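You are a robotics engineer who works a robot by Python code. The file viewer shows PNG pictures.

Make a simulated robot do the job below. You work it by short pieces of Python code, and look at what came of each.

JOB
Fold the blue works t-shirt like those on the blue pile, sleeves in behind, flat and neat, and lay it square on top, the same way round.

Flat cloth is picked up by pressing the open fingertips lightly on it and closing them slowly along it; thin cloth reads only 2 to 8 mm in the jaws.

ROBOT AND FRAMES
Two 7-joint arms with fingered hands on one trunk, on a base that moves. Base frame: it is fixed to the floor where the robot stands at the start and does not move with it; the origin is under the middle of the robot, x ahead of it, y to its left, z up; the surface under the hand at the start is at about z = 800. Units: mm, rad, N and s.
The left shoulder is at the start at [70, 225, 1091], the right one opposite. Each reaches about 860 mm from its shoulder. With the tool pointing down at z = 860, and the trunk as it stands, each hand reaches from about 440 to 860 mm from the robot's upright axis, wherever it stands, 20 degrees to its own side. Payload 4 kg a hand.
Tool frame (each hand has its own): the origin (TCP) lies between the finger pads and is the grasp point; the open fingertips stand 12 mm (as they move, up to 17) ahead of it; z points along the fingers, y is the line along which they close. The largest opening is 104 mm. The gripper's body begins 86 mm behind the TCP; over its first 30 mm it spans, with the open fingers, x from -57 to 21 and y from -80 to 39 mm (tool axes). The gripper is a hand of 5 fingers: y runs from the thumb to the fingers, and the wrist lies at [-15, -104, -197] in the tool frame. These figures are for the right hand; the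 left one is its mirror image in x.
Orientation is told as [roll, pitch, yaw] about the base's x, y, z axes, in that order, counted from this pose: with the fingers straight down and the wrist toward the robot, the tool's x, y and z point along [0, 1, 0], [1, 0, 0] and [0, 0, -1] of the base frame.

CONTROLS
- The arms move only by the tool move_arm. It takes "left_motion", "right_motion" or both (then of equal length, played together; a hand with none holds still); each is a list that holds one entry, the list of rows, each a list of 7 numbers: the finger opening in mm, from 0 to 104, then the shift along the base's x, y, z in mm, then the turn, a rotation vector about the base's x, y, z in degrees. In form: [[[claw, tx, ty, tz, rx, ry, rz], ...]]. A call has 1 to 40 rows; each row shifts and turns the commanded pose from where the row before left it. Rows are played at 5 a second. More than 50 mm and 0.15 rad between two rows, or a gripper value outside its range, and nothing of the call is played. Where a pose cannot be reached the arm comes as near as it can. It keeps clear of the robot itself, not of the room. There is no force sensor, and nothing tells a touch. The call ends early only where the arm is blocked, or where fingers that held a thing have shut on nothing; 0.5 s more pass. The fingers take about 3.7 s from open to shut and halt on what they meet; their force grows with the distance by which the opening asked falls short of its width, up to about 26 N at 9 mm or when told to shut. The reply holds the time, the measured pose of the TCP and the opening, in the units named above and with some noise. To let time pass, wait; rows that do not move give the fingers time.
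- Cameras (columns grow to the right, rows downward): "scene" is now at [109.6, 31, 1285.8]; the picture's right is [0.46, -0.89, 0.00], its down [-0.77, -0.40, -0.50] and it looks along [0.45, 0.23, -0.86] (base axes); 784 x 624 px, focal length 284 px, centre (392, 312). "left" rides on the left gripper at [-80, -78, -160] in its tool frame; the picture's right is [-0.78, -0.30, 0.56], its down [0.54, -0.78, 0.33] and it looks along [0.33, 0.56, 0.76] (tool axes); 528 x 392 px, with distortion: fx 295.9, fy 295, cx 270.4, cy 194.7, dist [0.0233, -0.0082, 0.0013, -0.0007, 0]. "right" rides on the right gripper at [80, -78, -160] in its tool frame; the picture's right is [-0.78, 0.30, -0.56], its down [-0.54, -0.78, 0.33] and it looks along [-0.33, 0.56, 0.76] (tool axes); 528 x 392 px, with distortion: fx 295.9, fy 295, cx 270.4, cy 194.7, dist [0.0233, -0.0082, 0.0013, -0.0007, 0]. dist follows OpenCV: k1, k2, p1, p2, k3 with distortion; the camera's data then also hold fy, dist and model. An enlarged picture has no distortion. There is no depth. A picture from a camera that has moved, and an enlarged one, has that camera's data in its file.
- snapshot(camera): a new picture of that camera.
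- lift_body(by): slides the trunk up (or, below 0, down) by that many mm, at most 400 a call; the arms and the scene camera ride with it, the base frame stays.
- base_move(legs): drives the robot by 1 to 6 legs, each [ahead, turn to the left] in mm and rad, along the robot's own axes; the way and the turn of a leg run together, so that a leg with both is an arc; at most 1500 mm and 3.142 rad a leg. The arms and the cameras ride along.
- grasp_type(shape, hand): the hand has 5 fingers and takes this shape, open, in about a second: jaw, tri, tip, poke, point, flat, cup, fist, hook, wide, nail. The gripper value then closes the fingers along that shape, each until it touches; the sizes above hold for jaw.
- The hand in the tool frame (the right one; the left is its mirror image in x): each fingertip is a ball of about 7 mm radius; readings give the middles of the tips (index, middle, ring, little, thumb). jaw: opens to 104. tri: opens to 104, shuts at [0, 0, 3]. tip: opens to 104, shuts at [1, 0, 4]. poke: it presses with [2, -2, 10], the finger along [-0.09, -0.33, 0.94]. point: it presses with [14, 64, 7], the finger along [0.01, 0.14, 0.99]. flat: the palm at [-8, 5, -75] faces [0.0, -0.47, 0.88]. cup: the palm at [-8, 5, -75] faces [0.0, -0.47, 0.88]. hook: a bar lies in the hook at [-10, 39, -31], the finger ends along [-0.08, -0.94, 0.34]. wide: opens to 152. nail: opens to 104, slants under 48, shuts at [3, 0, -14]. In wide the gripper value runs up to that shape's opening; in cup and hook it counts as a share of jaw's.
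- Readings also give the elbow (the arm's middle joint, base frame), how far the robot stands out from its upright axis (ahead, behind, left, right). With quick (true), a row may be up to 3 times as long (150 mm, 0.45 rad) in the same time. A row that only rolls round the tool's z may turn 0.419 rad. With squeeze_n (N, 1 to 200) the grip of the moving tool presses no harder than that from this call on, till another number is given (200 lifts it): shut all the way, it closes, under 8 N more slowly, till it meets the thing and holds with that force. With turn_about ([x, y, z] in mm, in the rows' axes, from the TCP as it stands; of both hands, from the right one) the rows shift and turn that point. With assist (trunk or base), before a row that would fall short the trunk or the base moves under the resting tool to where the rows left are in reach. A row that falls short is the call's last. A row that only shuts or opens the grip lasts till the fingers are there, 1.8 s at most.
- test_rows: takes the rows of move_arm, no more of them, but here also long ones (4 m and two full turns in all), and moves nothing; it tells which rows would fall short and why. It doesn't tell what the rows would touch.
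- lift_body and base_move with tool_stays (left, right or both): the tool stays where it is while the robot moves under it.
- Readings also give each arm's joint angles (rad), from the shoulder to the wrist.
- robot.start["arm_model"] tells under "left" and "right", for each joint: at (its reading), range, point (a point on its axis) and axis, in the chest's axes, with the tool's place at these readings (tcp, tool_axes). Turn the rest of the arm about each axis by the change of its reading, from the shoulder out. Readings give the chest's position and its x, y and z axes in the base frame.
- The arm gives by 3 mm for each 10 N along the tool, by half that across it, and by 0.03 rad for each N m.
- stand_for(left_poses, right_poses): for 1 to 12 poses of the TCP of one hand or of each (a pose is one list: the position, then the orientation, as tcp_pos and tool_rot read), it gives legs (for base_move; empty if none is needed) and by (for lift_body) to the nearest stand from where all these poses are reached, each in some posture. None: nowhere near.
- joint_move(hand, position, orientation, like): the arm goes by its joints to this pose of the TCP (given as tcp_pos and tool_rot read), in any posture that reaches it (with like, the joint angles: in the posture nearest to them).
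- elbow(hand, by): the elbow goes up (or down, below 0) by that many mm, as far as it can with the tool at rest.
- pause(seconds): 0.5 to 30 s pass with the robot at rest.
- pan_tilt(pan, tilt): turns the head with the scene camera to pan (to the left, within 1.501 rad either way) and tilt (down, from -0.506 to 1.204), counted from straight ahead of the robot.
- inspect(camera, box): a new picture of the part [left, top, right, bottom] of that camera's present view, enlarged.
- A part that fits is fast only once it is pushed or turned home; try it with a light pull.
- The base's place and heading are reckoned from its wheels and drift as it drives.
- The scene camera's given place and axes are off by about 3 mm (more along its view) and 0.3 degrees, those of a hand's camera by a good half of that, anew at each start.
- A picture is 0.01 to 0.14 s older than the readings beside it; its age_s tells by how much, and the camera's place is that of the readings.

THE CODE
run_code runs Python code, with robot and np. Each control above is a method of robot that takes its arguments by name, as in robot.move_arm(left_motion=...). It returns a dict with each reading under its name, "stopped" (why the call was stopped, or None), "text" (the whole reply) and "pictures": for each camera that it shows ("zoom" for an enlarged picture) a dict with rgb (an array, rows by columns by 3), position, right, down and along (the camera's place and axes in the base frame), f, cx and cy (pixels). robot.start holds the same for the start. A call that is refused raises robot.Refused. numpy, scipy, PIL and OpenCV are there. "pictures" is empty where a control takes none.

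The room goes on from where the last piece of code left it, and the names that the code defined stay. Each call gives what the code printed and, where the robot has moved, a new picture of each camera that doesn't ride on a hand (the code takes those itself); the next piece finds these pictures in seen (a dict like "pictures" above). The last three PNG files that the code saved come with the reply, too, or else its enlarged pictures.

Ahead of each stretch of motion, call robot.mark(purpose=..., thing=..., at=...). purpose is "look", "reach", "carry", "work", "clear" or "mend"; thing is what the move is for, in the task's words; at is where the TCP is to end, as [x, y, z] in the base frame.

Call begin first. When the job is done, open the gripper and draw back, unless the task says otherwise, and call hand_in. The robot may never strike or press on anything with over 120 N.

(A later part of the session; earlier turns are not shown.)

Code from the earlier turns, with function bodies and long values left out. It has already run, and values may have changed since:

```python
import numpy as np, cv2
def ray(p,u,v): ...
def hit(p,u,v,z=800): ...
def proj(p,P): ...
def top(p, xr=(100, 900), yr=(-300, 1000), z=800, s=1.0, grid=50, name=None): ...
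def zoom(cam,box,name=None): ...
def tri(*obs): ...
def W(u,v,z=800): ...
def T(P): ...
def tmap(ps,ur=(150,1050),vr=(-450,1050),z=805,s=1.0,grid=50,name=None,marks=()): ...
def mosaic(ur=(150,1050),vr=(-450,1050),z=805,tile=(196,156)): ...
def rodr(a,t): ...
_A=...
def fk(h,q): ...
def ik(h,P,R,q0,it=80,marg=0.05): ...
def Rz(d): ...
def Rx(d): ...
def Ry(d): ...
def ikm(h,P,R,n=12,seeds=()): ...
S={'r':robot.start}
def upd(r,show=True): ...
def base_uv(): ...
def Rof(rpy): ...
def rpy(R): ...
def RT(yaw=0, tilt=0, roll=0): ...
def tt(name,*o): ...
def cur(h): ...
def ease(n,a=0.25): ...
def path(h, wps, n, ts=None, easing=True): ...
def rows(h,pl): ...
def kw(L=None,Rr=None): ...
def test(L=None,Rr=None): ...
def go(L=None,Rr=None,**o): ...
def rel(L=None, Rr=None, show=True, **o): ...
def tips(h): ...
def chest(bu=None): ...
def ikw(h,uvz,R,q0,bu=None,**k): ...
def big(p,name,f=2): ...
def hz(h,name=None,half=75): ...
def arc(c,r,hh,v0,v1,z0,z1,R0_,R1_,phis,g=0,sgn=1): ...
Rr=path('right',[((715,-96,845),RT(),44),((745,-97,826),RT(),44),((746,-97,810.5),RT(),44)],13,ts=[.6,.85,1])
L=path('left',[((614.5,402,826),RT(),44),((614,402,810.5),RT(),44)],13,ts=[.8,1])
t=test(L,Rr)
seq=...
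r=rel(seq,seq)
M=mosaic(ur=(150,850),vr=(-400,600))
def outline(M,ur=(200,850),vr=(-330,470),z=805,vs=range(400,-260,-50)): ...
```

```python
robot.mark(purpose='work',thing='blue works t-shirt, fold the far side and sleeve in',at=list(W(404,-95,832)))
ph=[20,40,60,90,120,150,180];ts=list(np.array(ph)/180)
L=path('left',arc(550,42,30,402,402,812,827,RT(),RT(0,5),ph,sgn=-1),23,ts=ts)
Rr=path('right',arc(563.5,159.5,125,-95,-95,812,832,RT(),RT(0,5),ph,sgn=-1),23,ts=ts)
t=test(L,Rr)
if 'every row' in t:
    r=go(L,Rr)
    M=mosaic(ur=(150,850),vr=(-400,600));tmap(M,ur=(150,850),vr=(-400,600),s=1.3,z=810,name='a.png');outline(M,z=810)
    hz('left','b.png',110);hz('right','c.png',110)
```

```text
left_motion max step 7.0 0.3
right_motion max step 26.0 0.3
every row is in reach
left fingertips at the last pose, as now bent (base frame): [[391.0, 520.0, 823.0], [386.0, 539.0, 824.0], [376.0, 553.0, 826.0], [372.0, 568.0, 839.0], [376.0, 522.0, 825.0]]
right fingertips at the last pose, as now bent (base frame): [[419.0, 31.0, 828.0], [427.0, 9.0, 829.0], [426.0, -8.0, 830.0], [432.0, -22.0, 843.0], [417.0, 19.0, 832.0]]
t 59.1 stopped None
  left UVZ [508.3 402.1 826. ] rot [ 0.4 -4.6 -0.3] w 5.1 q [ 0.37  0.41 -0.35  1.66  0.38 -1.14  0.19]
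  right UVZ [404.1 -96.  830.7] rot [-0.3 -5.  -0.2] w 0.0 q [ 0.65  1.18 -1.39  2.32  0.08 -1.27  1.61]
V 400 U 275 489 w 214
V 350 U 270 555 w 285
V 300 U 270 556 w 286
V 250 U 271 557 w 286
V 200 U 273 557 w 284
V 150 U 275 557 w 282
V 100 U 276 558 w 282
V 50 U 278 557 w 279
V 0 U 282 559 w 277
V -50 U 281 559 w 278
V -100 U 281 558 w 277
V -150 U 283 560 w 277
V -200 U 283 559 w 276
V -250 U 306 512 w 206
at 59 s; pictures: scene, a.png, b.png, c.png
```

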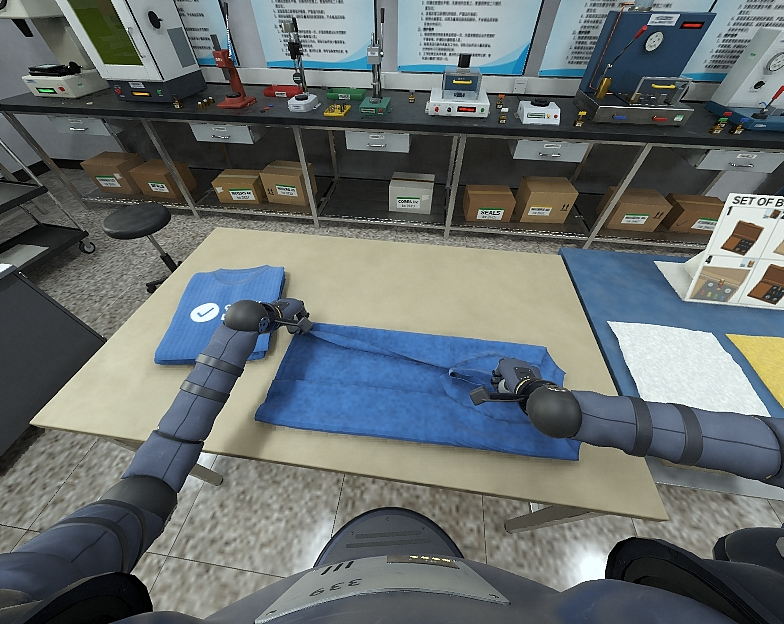

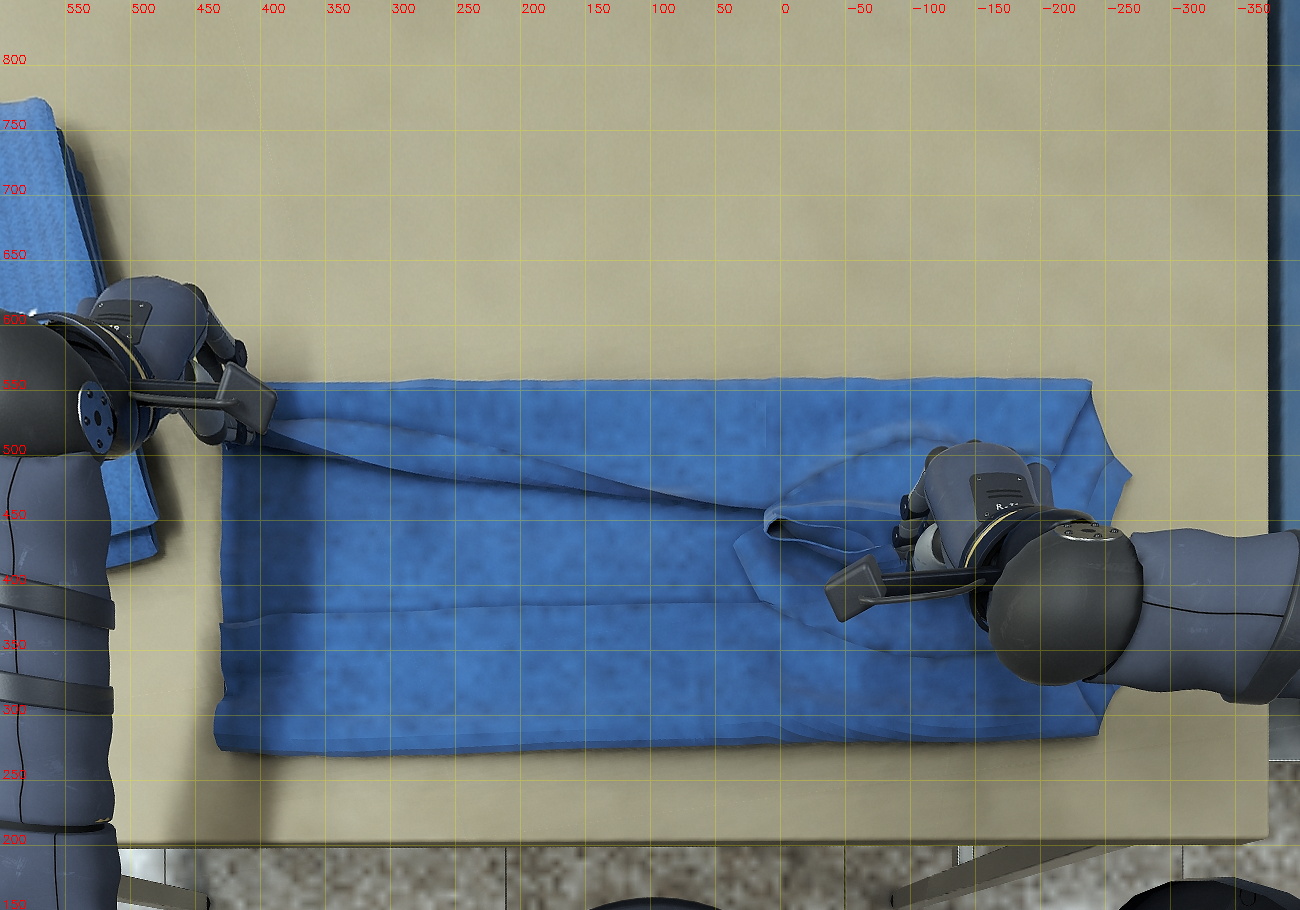

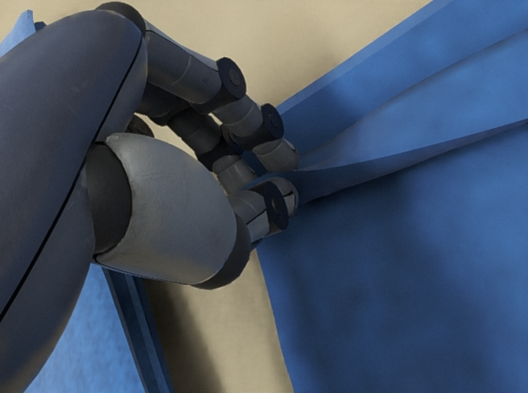

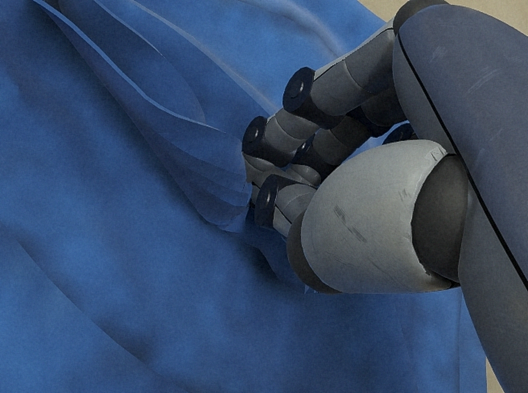

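```python
robot.mark(purpose='work',thing='blue works t-shirt, lay the far edge and sleeve flat',at=list(W(290,-93,880)))
def pl(lst): return [(W(*p),R,g) for p,R,g in lst]
def seqp(V,lst,yaw=0): return pl([((u,V,z),RT(yaw,t),g) for u,z,t,g in lst])
L=seqp(402,[(504,826,5,0),(501,826,5,0),(501,826,5,14),(496,826,4,21),(490,826,2,27),(483,826,1,33),(474,826,0,38),(462,827,-2,40),(449,828,-4,40),(436,829,-6,40),(424,830,-8,40),(413,833,-8,40),(405,844,-8,40),(400,860,-6,40),(398,878,-4,40)])
Rr=seqp(-95,[(404,831,5,0),(404,831,5,0),(404,831,5,14),(399,830,3,21),(392,830,1,27),(383,831,-1,33),(372,832,-4,38),(358,834,-8,40),(343,836,-12,40),(328,838,-16,40),(314,839,-20,40),(301,841,-23,40),(293,850,-26,40),(292,864,-28,40),(296,878,-29,40)])
t=test(L,Rr)
if 'every row' in t:
    r=go(L,Rr)
    M=mosaic(ur=(150,850),vr=(-400,600));tmap(M,ur=(150,850),vr=(-400,600),s=1.3,z=810,name='a.png');outline(M,z=810)
    big(robot.snapshot(camera='left')['pictures']['left'],'b.png');big(robot.snapshot(camera='right')['pictures']['right'],'c.png')
```

```text
left_motion max step 18.1 2.0
right_motion max step 15.1 4.0
every row is in reach
left fingertips at the last pose, as now bent (base frame): [[285.0, 489.0, 873.0], [279.0, 507.0, 874.0], [270.0, 523.0, 878.0], [268.0, 538.0, 889.0], [270.0, 491.0, 877.0]]
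right fingertips at the last pose, as now bent (base frame): [[313.0, -2.0, 871.0], [320.0, -20.0, 870.0], [320.0, -37.0, 876.0], [332.0, -48.0, 887.0], [315.0, -10.0, 877.0]]
t 63.4 stopped None
  left UVZ [398.3 401.3 878.3] rot [-0.2  3.7  0.3] w 38.8 q [ 0.23  0.55 -0.26  2.07  0.49 -1.51  0.3 ]
  right UVZ [296.3 -95.3 878. ] rot [ 0.2 29.  -0.1] w 39.4 q [ 0.84  1.25 -1.3   2.44  0.97 -1.44  1.39]
V 400 U 275 556 w 281
V 350 U 270 554 w 284
V 300 U 270 555 w 285
V 250 U 271 556 w 285
V 200 U 273 557 w 284
V 150 U 275 557 w 282
V 100 U 276 557 w 281
V 50 U 278 557 w 279
V 0 U 281 559 w 278
V -50 U 280 559 w 279
V -100 U 281 559 w 278
V -150 U 283 559 w 276
V -200 U 283 557 w 274
V -250 U 305 386 w 81
at 63 s; pictures: scene, a.png, b.png, c.png
```

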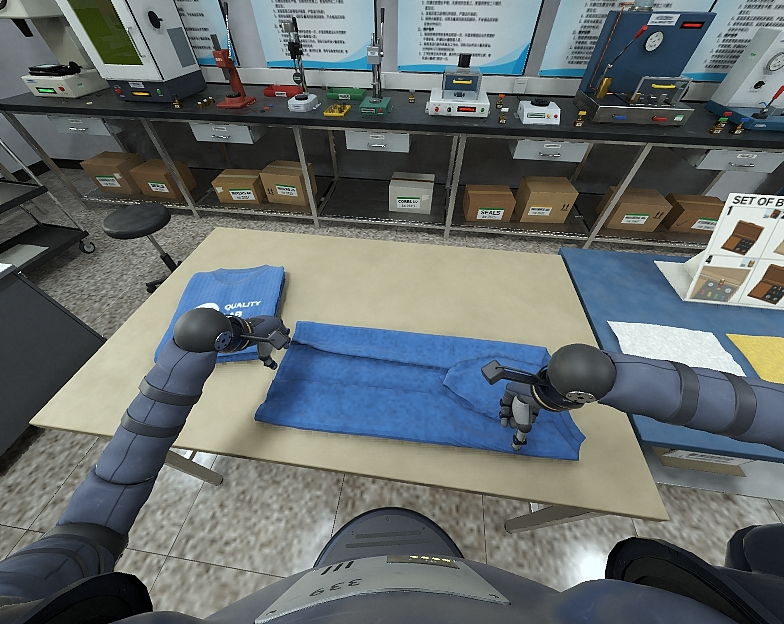

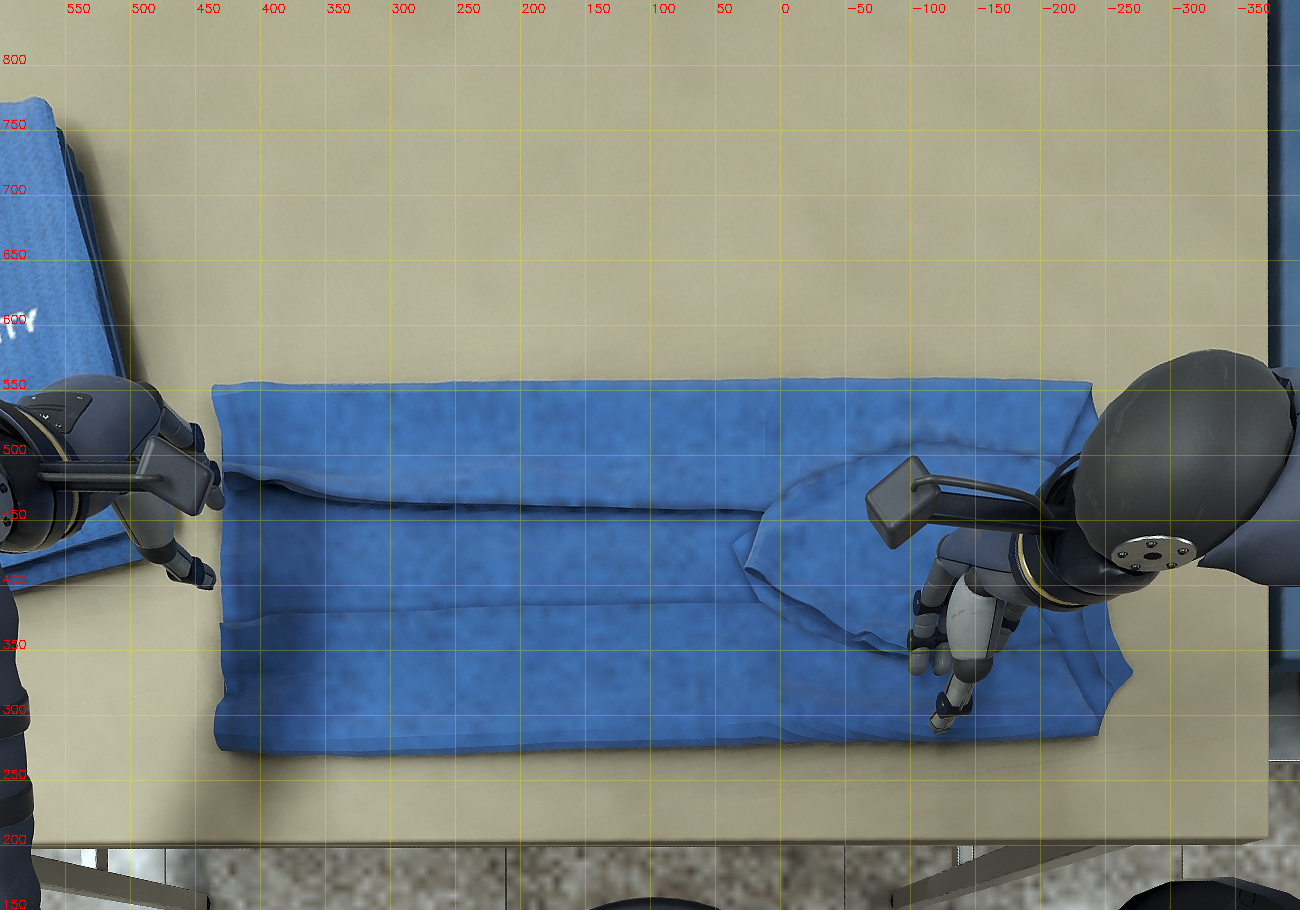

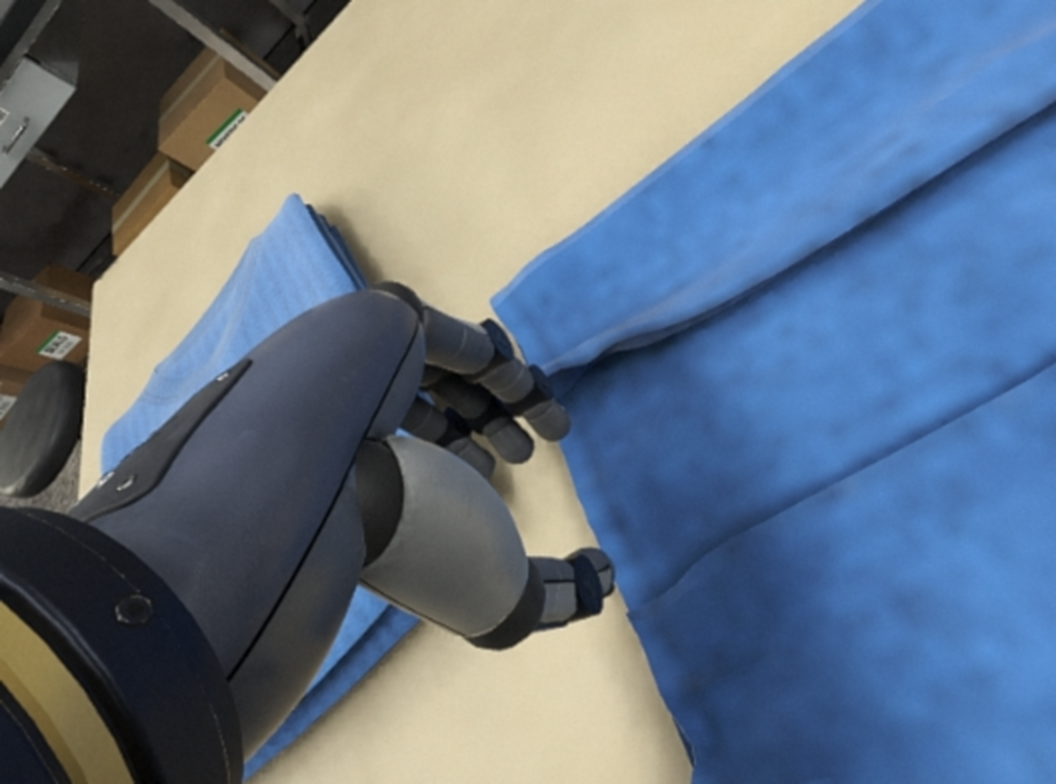

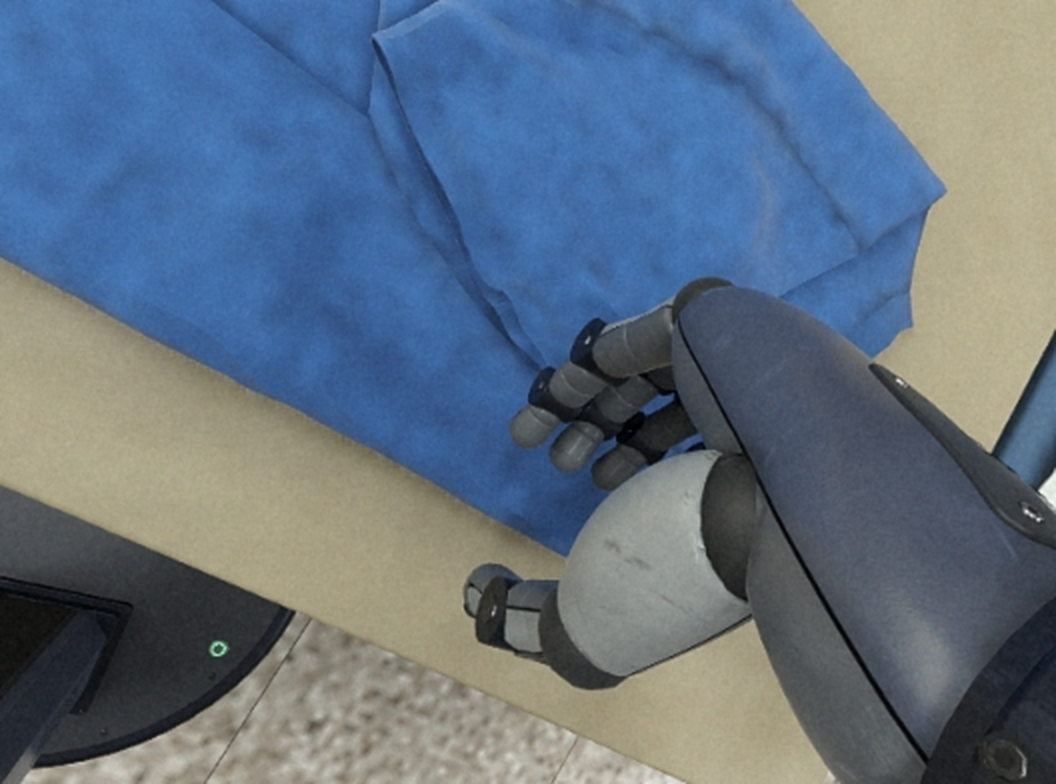

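```python
c1=zoom('left',[230,110,390,230],'a.png')
c2=zoom('scene',[270,305,370,385],'b.png')
c3=zoom('scene',[430,335,590,465],'c.png')
```

```text
at 63 s; pictures: a.png, b.png, c.png
```

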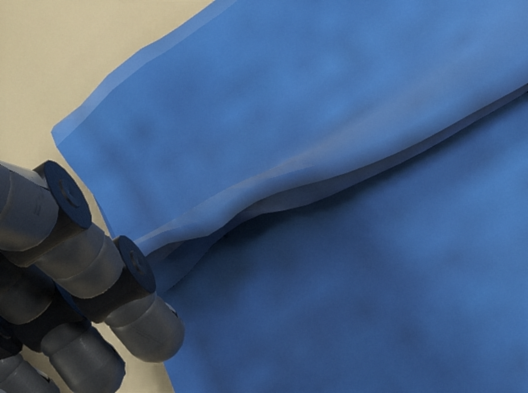

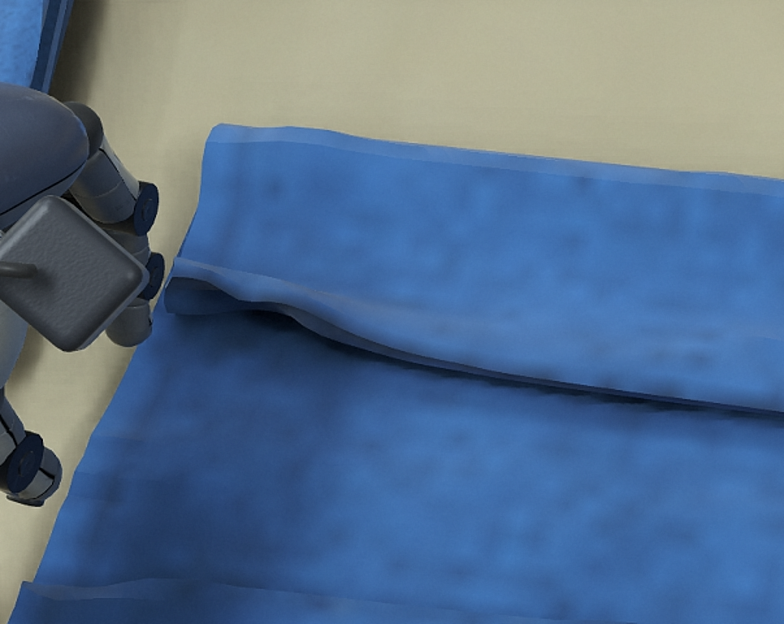

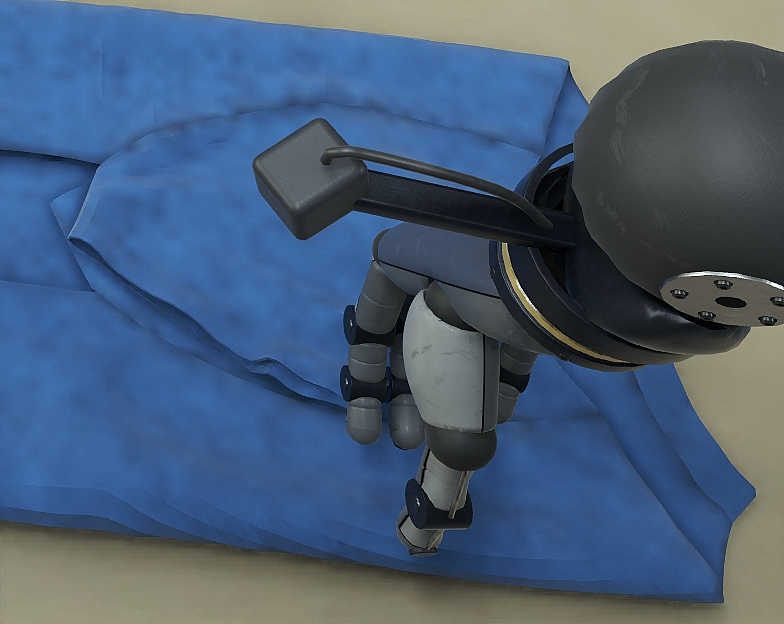

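```python
import itertools,time
def segd(a,b,c,d):
    u=b-a;v=d-c;w=a-c;A=u@u;B=u@v;C=v@v;D=u@w;E=v@w;den=A*C-B*B
    s=np.clip((B*E-C*D)/den,0,1) if den>1e-6 else 0.
    t=np.clip((B*s+E)/C,0,1) if C>1e-6 else 0.
    s=np.clip((B*t-D)/A,0,1) if A>1e-6 else 0.
    return np.linalg.norm(w+s*u-t*v)
def caps(h,q):
    p,R,pts,_=fk(h,q);sx=1 if h=='right' else -1
    t=lambda x,y,z:p+R@np.array([sx*x,y,z])
    return [(pts[1],pts[3],55),(pts[3],pts[5],45),(pts[5],t(-15,-10,-90),45),(t(-15,0,-90),t(-15,0,-20),42),(t(80,-78,-165),t(10,-90,-170),28)]
TORSO=[(np.array([10,y,-380.]),np.array([10,y,30.]),110) for y in (-45,45)]+[(np.array([30,0,150.]),np.array([30,0,220.]),105)]
def clr(A,B): return min(segd(a[0],a[1],b[0],b[1])-a[2]-b[2] for a in A for b in B)
def jm(h,q): rg=_A[h]['rg'];return min((q-rg[:,0]).min(),(rg[:,1]-q).min())
SEEDS={'right':[[0.5,0.5,-0.5,1.6,0.4,-1.2,0.5],[1.0,0.9,-1.4,1.7,0.4,-1.1,1.3],[1.5,0.3,-1.5,1.6,1.2,-1.2,0.8],[0.9,-0.1,-0.6,1.5,0.6,-1.3,0.0]]}
SEEDS['left']=[[0.5,0.4,-0.3,1.6,0.4,-1.2,0.2],[0.3,0.9,0.3,1.8,0.9,-1.4,0.4],[1.0,0.9,-1.4,1.7,0.4,-1.1,1.3],[1.2,0.0,-1.2,1.6,1.0,-1.3,0.0]]
def sols(h,uvz,R,bu):
    out=[]
    for sd in SEEDS[h]:
        q,e,er,pts=ikw(h,uvz,R,sd,bu,it=40,marg=0.12)
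        if e<1.5 and er<0.01 and q[5]<0.1:
            c=caps(h,q);ct=clr(c[1:],TORSO)
            out.append((q,c,ct))
    return out
def both(Lp,Rp,bu):
    a=sols('left',*Lp,bu)
    if not a: return None
    b=sols('right',*Rp,bu)
    if not b: return None
    best=max(((min(clr(x[1],y[1]),x[2],y[2]),x[0],y[0]) for x in a for y in b),key=lambda t:t[0])
    return best
def scan(name,poses,stands):
    print(name)
    for bu in stands:
        o=[]
        for Lp,Rp in poses:
            b=both(Lp,Rp,bu)
            if b is None: o=None;break
            o.append((round(b[0]),round(jm('left',b[1]),2),round(jm('right',b[2]),2)))
        if o: print('  ',bu,[tuple(map(float,x)) for x in o])
t0=time.time()
print(np.round(S['r']['left_joint angles'],2))
start=[(((303,398,815),RT(-90)),((510,398,815),RT(90)))]
mid=[(((303,80,1070),RT(-90)),((510,80,1070),RT(90)))]
end=[(((310,-215,835),RT(-90)),((513,-215,835),RT(90))),(((310,-290,845),RT(-90)),((513,-290,845),RT(90)))]
st=[(-36,83,hd,z) for hd in (11,20,30,40) for z in (1220,1300)]
scan('start',start,st)
scan('mid',mid,[(-36,83,hd,z) for hd in (-30,-15,0,20,30,40) for z in (1220,1300)])
scan('end',end,[(-36,83,hd,z) for hd in (-45,-35,-25,-15) for z in (1220,1300)])
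print(time.time()-t0)
```

```text
[ 0.23  0.55 -0.26  2.07  0.49 -1.51  0.3 ]
start
   (-36, 83, 20, 1220) [(86.0, 0.39, 0.29)]
   (-36, 83, 30, 1220) [(86.0, 0.36, 0.68)]
   (-36, 83, 30, 1300) [(86.0, 0.79, 0.42)]
   (-36, 83, 40, 1220) [(86.0, 0.73, 0.81)]
   (-36, 83, 40, 1300) [(86.0, 0.68, 0.75)]
mid
   (-36, 83, 0, 1220) [(86.0, 0.27, 0.76)]
   (-36, 83, 0, 1300) [(86.0, 0.26, 0.85)]
   (-36, 83, 20, 1220) [(86.0, 0.2, 0.71)]
   (-36, 83, 20, 1300) [(86.0, 0.4, 0.7)]
   (-36, 83, 30, 1220) [(86.0, 0.33, 0.57)]
   (-36, 83, 30, 1300) [(86.0, 0.39, 0.56)]
   (-36, 83, 40, 1220) [(86.0, 0.15, 0.46)]
   (-36, 83, 40, 1300) [(86.0, 0.21, 0.46)]
end
   (-36, 83, -15, 1220) [(83.0, 0.31, 0.68), (74.0, 0.17, 0.46)]
1.024688959121704
at 63 s; pictures: none, as the robot has not moved
```

```python
scan('end',end,[(-36,83,hd,z) for hd in (-35,-25,-20,-15,-10,-5) for z in (1180,1220,1260,1300,1350)])
scan('mid',mid,[(-36,83,hd,z) for hd in (-25,-20,-15,-10,0,10) for z in (1220,1300,1400)])
pick=[(((300,62,815),RT(90)),((525,62,815),RT(90)))]
scan('pick',pick,[(u,v,hd,z) for u in (-40,-100) for v in (83,0,-100,-200,-280) for hd in (10,25,40,55) for z in (1220,1300,1380)])
```

```text
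end
   (-36, 83, -20, 1180) [(83.0, 0.34, 0.6), (49.0, 0.21, 0.27)]
   (-36, 83, -15, 1180) [(83.0, 0.32, 0.65), (75.0, 0.12, 0.56)]
   (-36, 83, -15, 1220) [(83.0, 0.31, 0.68), (74.0, 0.17, 0.46)]
   (-36, 83, -15, 1260) [(83.0, 0.4, 0.58), (56.0, 0.12, 0.12)]
mid
   (-36, 83, -15, 1400) [(86.0, 0.15, 0.27)]
   (-36, 83, -10, 1220) [(86.0, 0.12, 0.56)]
   (-36, 83, -10, 1300) [(85.0, 0.12, 0.57)]
   (-36, 83, -10, 1400) [(86.0, 0.22, 0.55)]
   (-36, 83, 0, 1220) [(86.0, 0.27, 0.76)]
   (-36, 83, 0, 1300) [(86.0, 0.26, 0.85)]
   (-36, 83, 0, 1400) [(86.0, 0.35, 0.83)]
   (-36, 83, 10, 1220) [(86.0, 0.17, 0.8)]
   (-36, 83, 10, 1300) [(86.0, 0.41, 0.87)]
   (-36, 83, 10, 1400) [(86.0, 0.49, 0.95)]
pick
   (-40, 0, 10, 1380) [(9.0, 0.12, 0.47)]
   (-40, 0, 25, 1380) [(9.0, 0.12, 0.85)]
   (-40, -100, 10, 1300) [(-53.0, 0.15, 0.39)]
   (-40, -100, 25, 1300) [(9.0, 0.14, 0.69)]
   (-40, -100, 25, 1380) [(9.0, 0.14, 0.66)]
   (-40, -100, 40, 1220) [(9.0, 0.12, 0.9)]
   (-40, -100, 40, 1300) [(9.0, 0.15, 1.1)]
   (-40, -100, 40, 1380) [(9.0, 0.12, 1.02)]
   (-40, -200, 10, 1220) [(-47.0, 0.12, 0.12)]
   (-40, -200, 25, 1220) [(9.0, 0.15, 0.5)]
   (-40, -200, 25, 1300) [(9.0, 0.14, 0.43)]
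   (-40, -200, 40, 1220) [(9.0, 0.14, 0.94)]
   (-40, -200, 40, 1300) [(9.0, 0.12, 0.88)]
   (-40, -200, 40, 1380) [(9.0, 0.32, 0.76)]
   (-40, -200, 55, 1220) [(9.0, 0.15, 0.9)]
   (-40, -200, 55, 1300) [(9.0, 0.12, 1.09)]
   (-40, -280, 25, 1220) [(9.0, 0.12, 0.29)]
   (-40, -280, 40, 1220) [(9.0, 0.17, 0.87)]
   (-40, -280, 40, 1300) [(9.0, 0.29, 0.74)]
   (-40, -280, 55, 1220) [(9.0, 0.12, 1.0)]
   (-40, -280, 55, 1300) [(9.0, 0.12, 0.89)]
   (-40, -280, 55, 1380) [(9.0, 0.12, 0.8)]
   (-100, -100, 25, 1220) [(9.0, 0.13, 0.9)]
   (-100, -100, 25, 1300) [(9.0, 0.12, 0.75)]
   (-100, -200, 25, 1220) [(9.0, 0.14, 0.55)]
   (-100, -200, 40, 1220) [(9.0, 0.13, 0.9)]
   (-100, -200, 40, 1300) [(9.0, 0.21, 0.82)]
   (-100, -200, 40, 1380) [(9.0, 0.12, 0.12)]
   (-100, -280, 40, 1220) [(9.0, 0.16, 0.72)]
   (-100, -280, 40, 1300) [(9.0, 0.29, 0.15)]
   (-100, -280, 55, 1220) [(9.0, 0.12, 0.91)]
at 63 s; pictures: none, as the robot has not moved
```

```python
def pr(l,r_,yl=-90,yr=90): return ((l,RT(yl)),(r_,RT(yr)))
b0=lambda hds,zs:[(-36,83,hd,z) for hd in hds for z in zs]
scan('start+pull',[pr((303,398,815),(510,398,815)),pr((303,540,1000),(510,540,1000))],b0((30,35,40,45,50),(1220,1270,1320)))
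scan('mid',[pr((303,280,1080),(510,280,1080))],b0((0,5,10,20,30,40,45),(1220,1270,1320)))
scan('end',[pr((305,100,980),(510,100,980)),pr((310,-20,835),(513,-20,835)),pr((310,-95,845),(513,-95,845))],b0((-10,-5,0,5,10,15),(1220,1270,1320)))
scan('pick',[pr((300,255,815),(525,255,815),75,105),pr((300,255,1050),(525,255,1050),75,105)],b0((20,30,40,50),(1270,1320,1380)))
```

```text
start+pull
   (-36, 83, 35, 1220) [(86.0, 0.35, 0.82), (86.0, 0.43, 0.28)]
   (-36, 83, 35, 1270) [(86.0, 0.69, 0.65), (86.0, 0.27, 0.27)]
   (-36, 83, 35, 1320) [(86.0, 0.77, 0.52), (86.0, 0.34, 0.29)]
   (-36, 83, 40, 1220) [(86.0, 0.73, 0.81), (86.0, 0.12, 0.38)]
   (-36, 83, 40, 1270) [(86.0, 0.67, 0.77), (86.0, 0.25, 0.56)]
   (-36, 83, 40, 1320) [(86.0, 0.55, 0.67), (86.0, 0.54, 0.52)]
   (-36, 83, 45, 1220) [(86.0, 0.63, 0.92), (86.0, 0.17, 0.51)]
   (-36, 83, 45, 1270) [(86.0, 0.59, 0.89), (86.0, 0.12, 0.51)]
   (-36, 83, 45, 1320) [(86.0, 0.52, 0.84), (86.0, 0.16, 0.7)]
   (-36, 83, 50, 1220) [(86.0, 0.5, 0.98), (86.0, 0.12, 0.58)]
   (-36, 83, 50, 1270) [(86.0, 0.4, 1.0), (86.0, 0.38, 0.62)]
   (-36, 83, 50, 1320) [(86.0, 0.37, 0.96), (86.0, 0.28, 0.61)]
mid
   (-36, 83, 0, 1220) [(86.0, 0.22, 0.12)]
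   (-36, 83, 0, 1270) [(86.0, 0.2, 0.17)]
   (-36, 83, 0, 1320) [(86.0, 0.21, 0.29)]
   (-36, 83, 5, 1220) [(86.0, 0.28, 0.42)]
   (-36, 83, 5, 1270) [(86.0, 0.26, 0.43)]
   (-36, 83, 5, 1320) [(86.0, 0.27, 0.43)]
   (-36, 83, 10, 1220) [(86.0, 0.26, 0.56)]
   (-36, 83, 10, 1270) [(86.0, 0.3, 0.34)]
   (-36, 83, 10, 1320) [(86.0, 0.34, 0.36)]
   (-36, 83, 20, 1220) [(86.0, 0.43, 0.84)]
   (-36, 83, 20, 1270) [(86.0, 0.48, 0.86)]
   (-36, 83, 20, 1320) [(86.0, 0.49, 0.86)]
   (-36, 83, 30, 1220) [(86.0, 0.66, 0.87)]
   (-36, 83, 30, 1270) [(86.0, 0.64, 0.86)]
   (-36, 83, 30, 1320) [(86.0, 0.26, 0.87)]
   (-36, 83, 40, 1220) [(86.0, 0.7, 0.71)]
   (-36, 83, 40, 1270) [(86.0, 0.71, 0.69)]
   (-36, 83, 40, 1320) [(86.0, 0.51, 0.7)]
   (-36, 83, 45, 1220) [(86.0, 0.58, 0.63)]
   (-36, 83, 45, 1270) [(86.0, 0.25, 0.62)]
   (-36, 83, 45, 1320) [(86.0, 0.29, 0.63)]
end
   (-36, 83, -10, 1270) [(84.0, 0.14, 0.52), (83.0, 0.61, 0.66), (83.0, 0.51, 0.57)]
   (-36, 83, -10, 1320) [(84.0, 0.22, 0.49), (83.0, 0.7, 0.58), (83.0, 0.51, 0.64)]
   (-36, 83, -5, 1220) [(84.0, 0.17, 0.66), (83.0, 0.57, 0.86), (83.0, 0.58, 0.92)]
   (-36, 83, -5, 1270) [(84.0, 0.21, 0.66), (83.0, 0.63, 0.81), (83.0, 0.58, 0.73)]
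   (-36, 83, -5, 1320) [(84.0, 0.28, 0.64), (83.0, 0.63, 0.59), (83.0, 0.43, 0.65)]
   (-36, 83, 0, 1220) [(84.0, 0.24, 0.81), (83.0, 0.64, 1.01), (83.0, 0.37, 0.94)]
   (-36, 83, 0, 1270) [(84.0, 0.28, 0.47), (83.0, 0.6, 0.95), (83.0, 0.49, 0.73)]
   (-36, 83, 0, 1320) [(84.0, 0.35, 0.78), (83.0, 0.49, 0.88), (83.0, 0.36, 0.78)]
   (-36, 83, 5, 1220) [(84.0, 0.32, 0.94), (83.0, 0.62, 0.72), (83.0, 0.37, 0.66)]
   (-36, 83, 5, 1270) [(84.0, 0.35, 0.94), (83.0, 0.54, 0.8), (83.0, 0.4, 0.72)]
   (-36, 83, 5, 1320) [(84.0, 0.42, 0.91), (83.0, 0.43, 0.94), (83.0, 0.27, 0.68)]
   (-36, 83, 10, 1220) [(84.0, 0.39, 0.9), (83.0, 0.41, 0.75), (83.0, 0.21, 0.7)]
   (-36, 83, 10, 1270) [(85.0, 0.43, 0.93), (83.0, 0.43, 0.84), (83.0, 0.31, 0.7)]
   (-36, 83, 10, 1320) [(84.0, 0.49, 0.84), (83.0, 0.39, 0.9), (83.0, 0.17, 0.85)]
   (-36, 83, 15, 1220) [(85.0, 0.46, 0.81), (83.0, 0.44, 0.8), (83.0, 0.22, 0.75)]
   (-36, 83, 15, 1270) [(84.0, 0.5, 0.84), (83.0, 0.33, 0.92), (83.0, 0.14, 0.79)]
   (-36, 83, 15, 1320) [(85.0, 0.56, 0.84), (83.0, 0.23, 0.96), (83.0, 0.12, 0.73)]
pick
   (-36, 83, 30, 1270) [(55.0, 0.16, 0.77), (55.0, 0.12, 0.97)]
   (-36, 83, 30, 1320) [(55.0, 0.12, 0.81), (55.0, 0.14, 0.99)]
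   (-36, 83, 30, 1380) [(55.0, 0.26, 0.63), (55.0, 0.15, 1.07)]
   (-36, 83, 40, 1270) [(55.0, 0.14, 0.74), (55.0, 0.14, 0.81)]
   (-36, 83, 40, 1320) [(55.0, 0.16, 0.89), (55.0, 0.14, 0.84)]
   (-36, 83, 40, 1380) [(55.0, 0.28, 0.95), (55.0, 0.14, 0.74)]
at 63 s; pictures: none, as the robot has not moved
```

```python
robot.mark(purpose='reach',thing='blue works t-shirt, hem',at=list(W(303,390,842)))
r=upd(robot.lift_body(by=90,tool_stays='both'))
r=upd(robot.base_move(legs=[[0,np.radians(27)]],tool_stays='left'))
print(base_uv())
L=path('left',[((320,392,875),RT(-75),44),((303,390,842),RT(-90),44)],19,ts=[.75,1])
Rr=path('right',[((490,340,885),RT(80,-3),44),((510,390,842),RT(90),44)],19,ts=[.75,1])
t=test(L,Rr)
```

```text
t 65.2 stopped None
  left UVZ [397.7 401.2 876.6] rot [-0.3  3.8  0.2] w 38.8 q [ 0.11  0.52 -0.31  1.9   0.4  -1.25  0.26]
  right UVZ [296.  -95.2 877.1] rot [ 0.2 29.1 -0.1] w 39.4 q [ 0.7   1.16 -1.43  2.26  0.74 -1.27  1.4 ]
t 69.8 stopped None
  left UVZ [400.7 398.4 877.2] rot [-0.5  3.6 -0.4] w 38.8 q [ 0.49  0.09 -0.69  1.49  0.37 -1.23  0.04]
  right UVZ [341.4  73.5 877.7] rot [ 0.3 29.1 26.8] w 39.4 q [ 0.7   1.16 -1.42  2.26  0.74 -1.26  1.39]
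(array([-39.9,  85. ]), np.float64(37.3), 1308.3)
left_motion max step 9.6 6.2
right_motion max step 29.6 4.9
every row is in reach
left fingertips at the last pose, as now bent (base frame): [[186.0, 430.0, 838.0], [203.0, 435.0, 838.0], [218.0, 439.0, 842.0], [234.0, 441.0, 854.0], [177.0, 485.0, 839.0]]
right fingertips at the last pose, as now bent (base frame): [[370.0, 539.0, 838.0], [387.0, 544.0, 838.0], [403.0, 548.0, 842.0], [417.0, 554.0, 854.0], [391.0, 488.0, 839.0]]
at 70 s; pictures: scene
```

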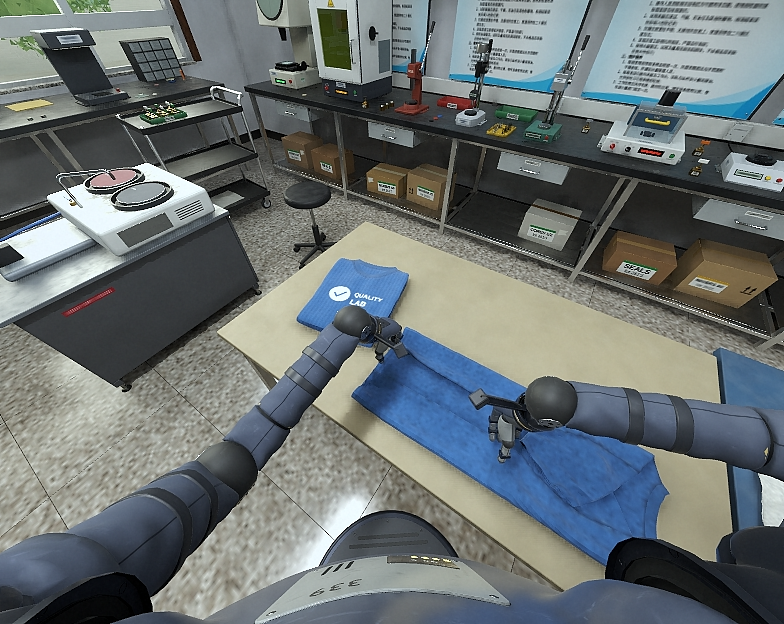

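```python
r=go(L,Rr)
ql=robot.snapshot(camera='left')['pictures']['left'];qr=robot.snapshot(camera='right')['pictures']['right']
tmap([ql],ur=(230,450),vr=(280,480),z=810,s=3,grid=20,name='a.png')
tmap([qr],ur=(400,620),vr=(280,480),z=810,s=3,grid=20,name='b.png')
big(qr,'c.png')
L2=path('left',[((303,390,813),RT(-90),44),((303,430,900),RT(-90),0),((303,535,1000),RT(-90),0),((303,400,1080),RT(-90),0),((303,280,1085),RT(-90),0)],30)
R2=path('right',[((510,390,813),RT(90),44),((510,430,900),RT(90),0),((510,535,1000),RT(90),0),((510,400,1080),RT(90),0),((510,280,1085),RT(90),0)],30)
t=test(L2,R2)
```

```text
t 74.0 stopped None
  left UVZ [303.5 390.2 842. ] rot [  0.3  -0.1 -89.8] w 42.5 q [ 0.7   0.27 -0.93  1.22  1.34 -1.5  -1.57]
  right UVZ [510.1 389.7 842. ] rot [ 0.1 -0.1 89.9] w 43.2 q [ 0.99  0.43 -1.39  1.07  1.4  -0.65 -0.42]
left_motion max step 27.9 0.2
right_motion max step 27.9 0.1
every row is in reach
left fingertips at the last pose, as now bent (base frame): [[216.0, 322.0, 1081.0], [232.0, 328.0, 1081.0], [249.0, 332.0, 1085.0], [264.0, 334.0, 1097.0], [206.0, 381.0, 1082.0]]
right fingertips at the last pose, as now bent (base frame): [[400.0, 434.0, 1081.0], [416.0, 440.0, 1081.0], [432.0, 445.0, 1085.0], [445.0, 451.0, 1097.0], [422.0, 380.0, 1082.0]]
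at 74 s; pictures: scene, a.png, b.png, c.png
```

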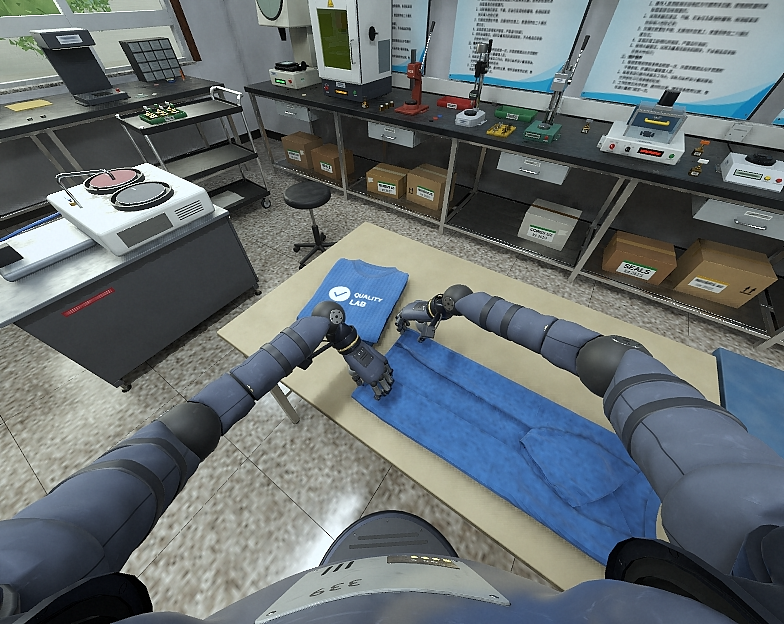

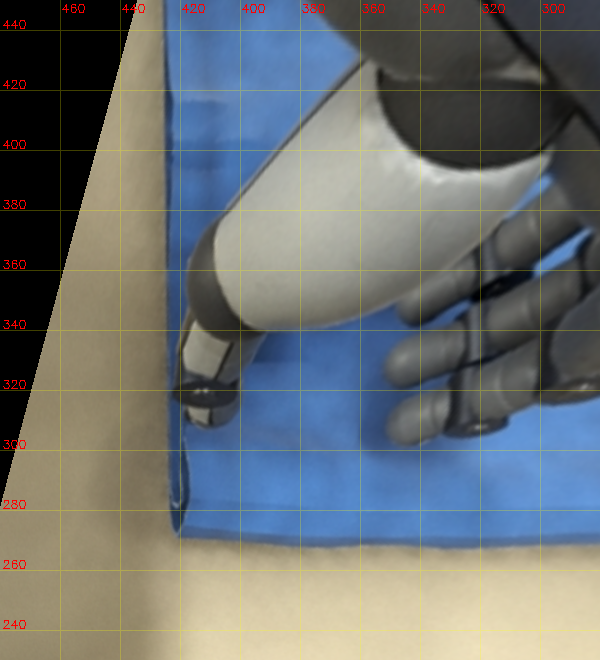

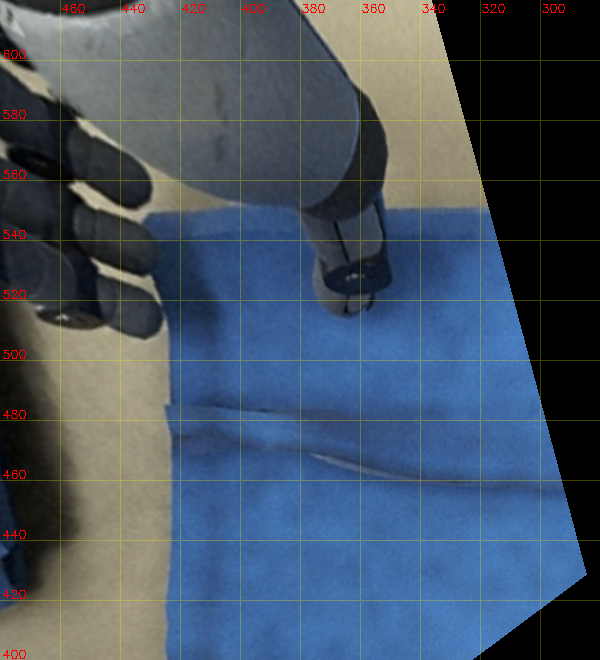

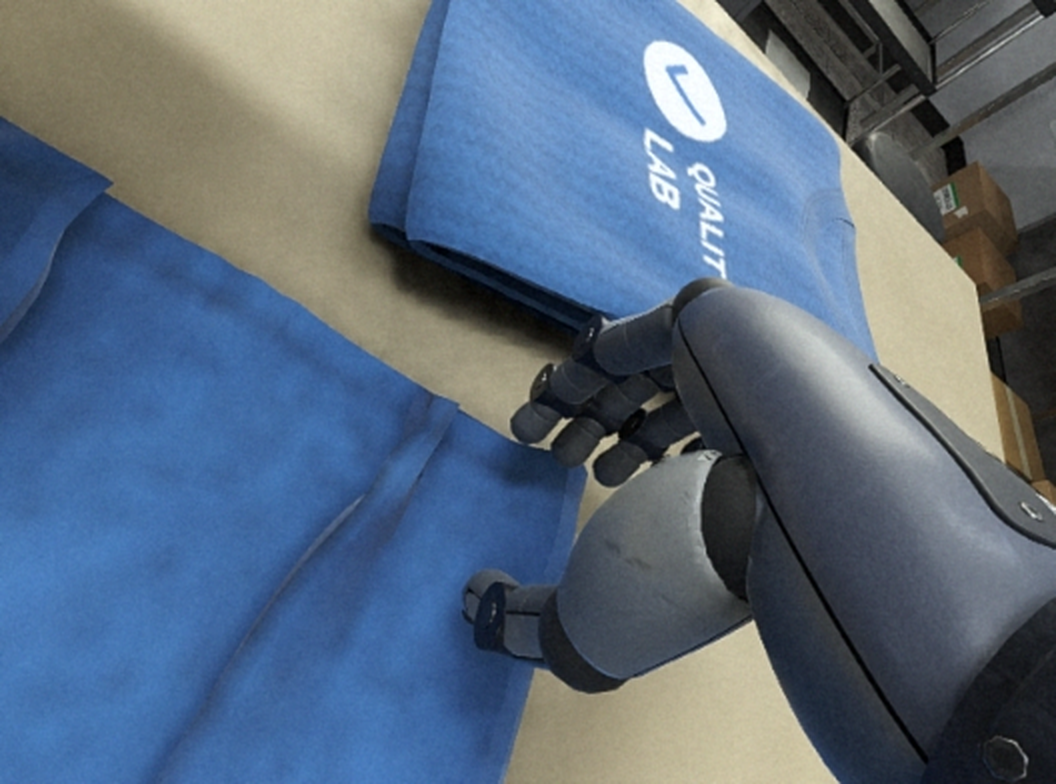

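```python
robot.mark(purpose='reach',thing='blue works t-shirt, hem',at=list(W(303,387,813)))
L=path('left',[((303,387,825),RT(-90),44),((303,387,812.5),RT(-90),44)],6)
Rr=path('right',[((509,388,825),RT(90),44),((509,388,812.5),RT(90),44)],6)
r=go(L,Rr);print(tips('left'),tips('right'))
hz('left','a.png');hz('right','b.png');
```

```text
t 75.6 stopped None
  left UVZ [302.9 386.1 814.8] rot [ -0.2   0.  -90.2] w 43.5 q [ 0.68  0.23 -0.94  1.13  1.32 -1.47 -1.63]
  right UVZ [508.7 389.4 815.7] rot [-0.1 -0.4 89.8] w 43.5 q [ 0.94  0.39 -1.37  0.98  1.43 -0.61 -0.52]
[[297.2 357.2 810.7]
 [314.2 358.1 811.2]
 [331.3 357.6 814.4]
 [346.4 354.1 826.5]
 [303.2 415.7 811.7]] [[502.5 417.3 812.1]
 [520.4 418.6 811.8]
 [536.2 417.9 816.3]
 [550.3 421.1 827.7]
 [508.7 358.9 812.2]]
at 76 s; pictures: scene, a.png, b.png
```

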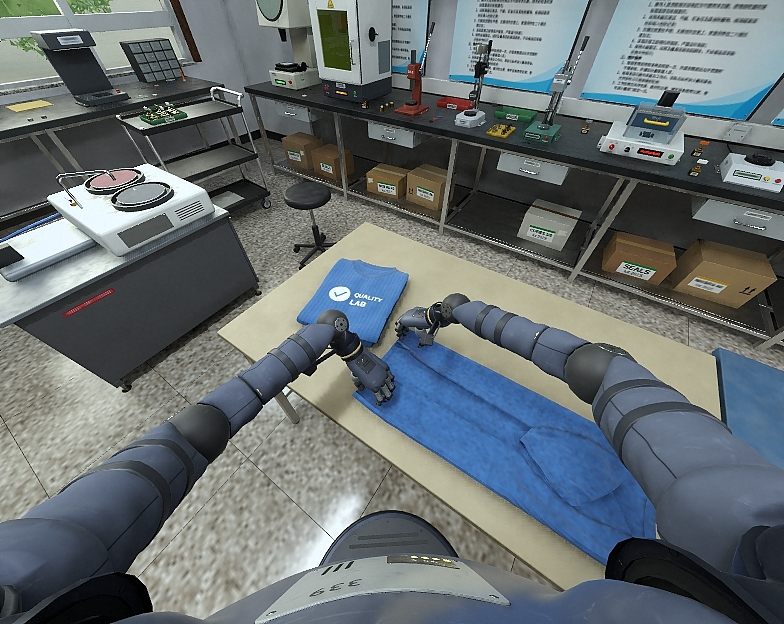

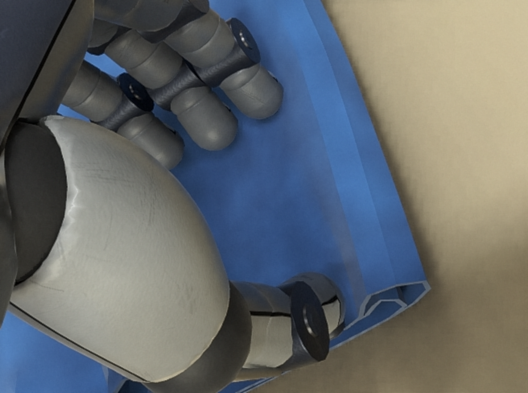

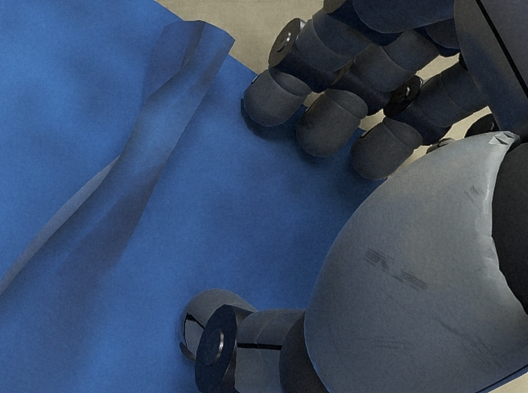

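```python
robot.mark(purpose='work',thing='blue works t-shirt, pinch the hem',at=list(W(303,387,814)))
seq=[(g,0,0,0) for g in (40,36,32,28,24,20,16,13,0,0,0,0)]
r=rel(seq,seq)
print(r['left_fingertips'],r['right_fingertips'])
hz('left','a.png');hz('right','b.png');
```

```text
t 78.7 stopped None
  left UVZ [302.2 385.8 814.4] rot [ -0.3  -0.1 -90.2] w 7.8 q [ 0.68  0.23 -0.94  1.12  1.32 -1.47 -1.63]
  right UVZ [507.6 388.9 815.5] rot [ 0.  -0.3 89.9] w 7.1 q [ 0.94  0.39 -1.37  0.98  1.43 -0.61 -0.51]
[[-5.8, 11.9, 2.6], [10.9, 11.2, 4.0], [27.8, 6.7, 1.1], [43.9, 7.8, -11.9], [-2.1, -3.8, -0.9]] [[1.4, 10.8, 3.6], [-10.4, 11.1, 3.0], [-27.9, 6.0, 1.4], [-42.9, 7.6, -11.4], [-1.1, -5.6, 0.8]]
at 79 s; pictures: scene, a.png, b.png
```

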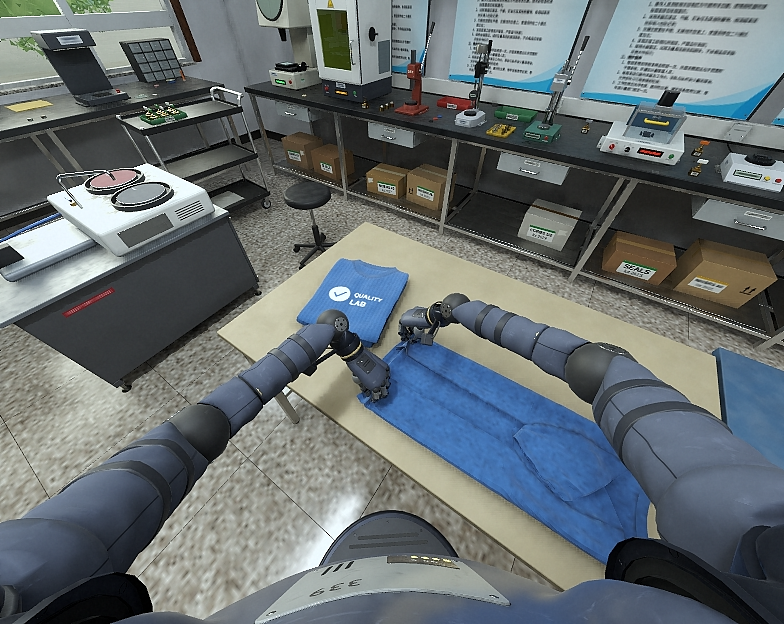

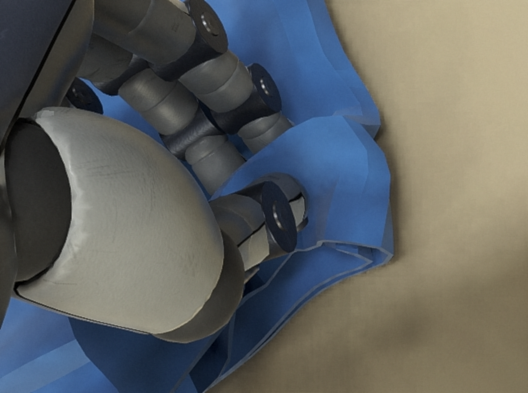

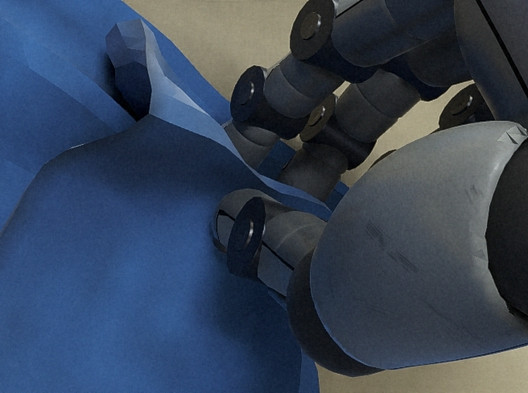

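```python
robot.mark(purpose='work',thing='blue works t-shirt, lift the hem for the half fold',at=list(W(302,405,865)))
L=path('left',[((302,390,835),RT(-90),0),((302,405,865),RT(-90),0)],7)
Rr=path('right',[((508,392,835),RT(90),0),((508,407,865),RT(90),0)],7)
r=go(L,Rr)
big(robot.snapshot(camera='left')['pictures']['left'],'a.png');big(robot.snapshot(camera='right')['pictures']['right'],'b.png')
c2=zoom('scene',[320,280,500,430],'c.png')
```

```text
t 81.1 stopped None
  left UVZ [302.7 406.  863.8] rot [  0.    0.3 -89.8] w 5.4 q [ 0.72  0.3  -0.91  1.25  1.35 -1.55 -1.55]
  right UVZ [509.2 406.1 861.9] rot [-0.2  0.1 89.9] w 0.0 q [ 1.03  0.41 -1.4   1.07  1.39 -0.67 -0.38]
at 82 s; pictures: scene, a.png, b.png, c.png
```

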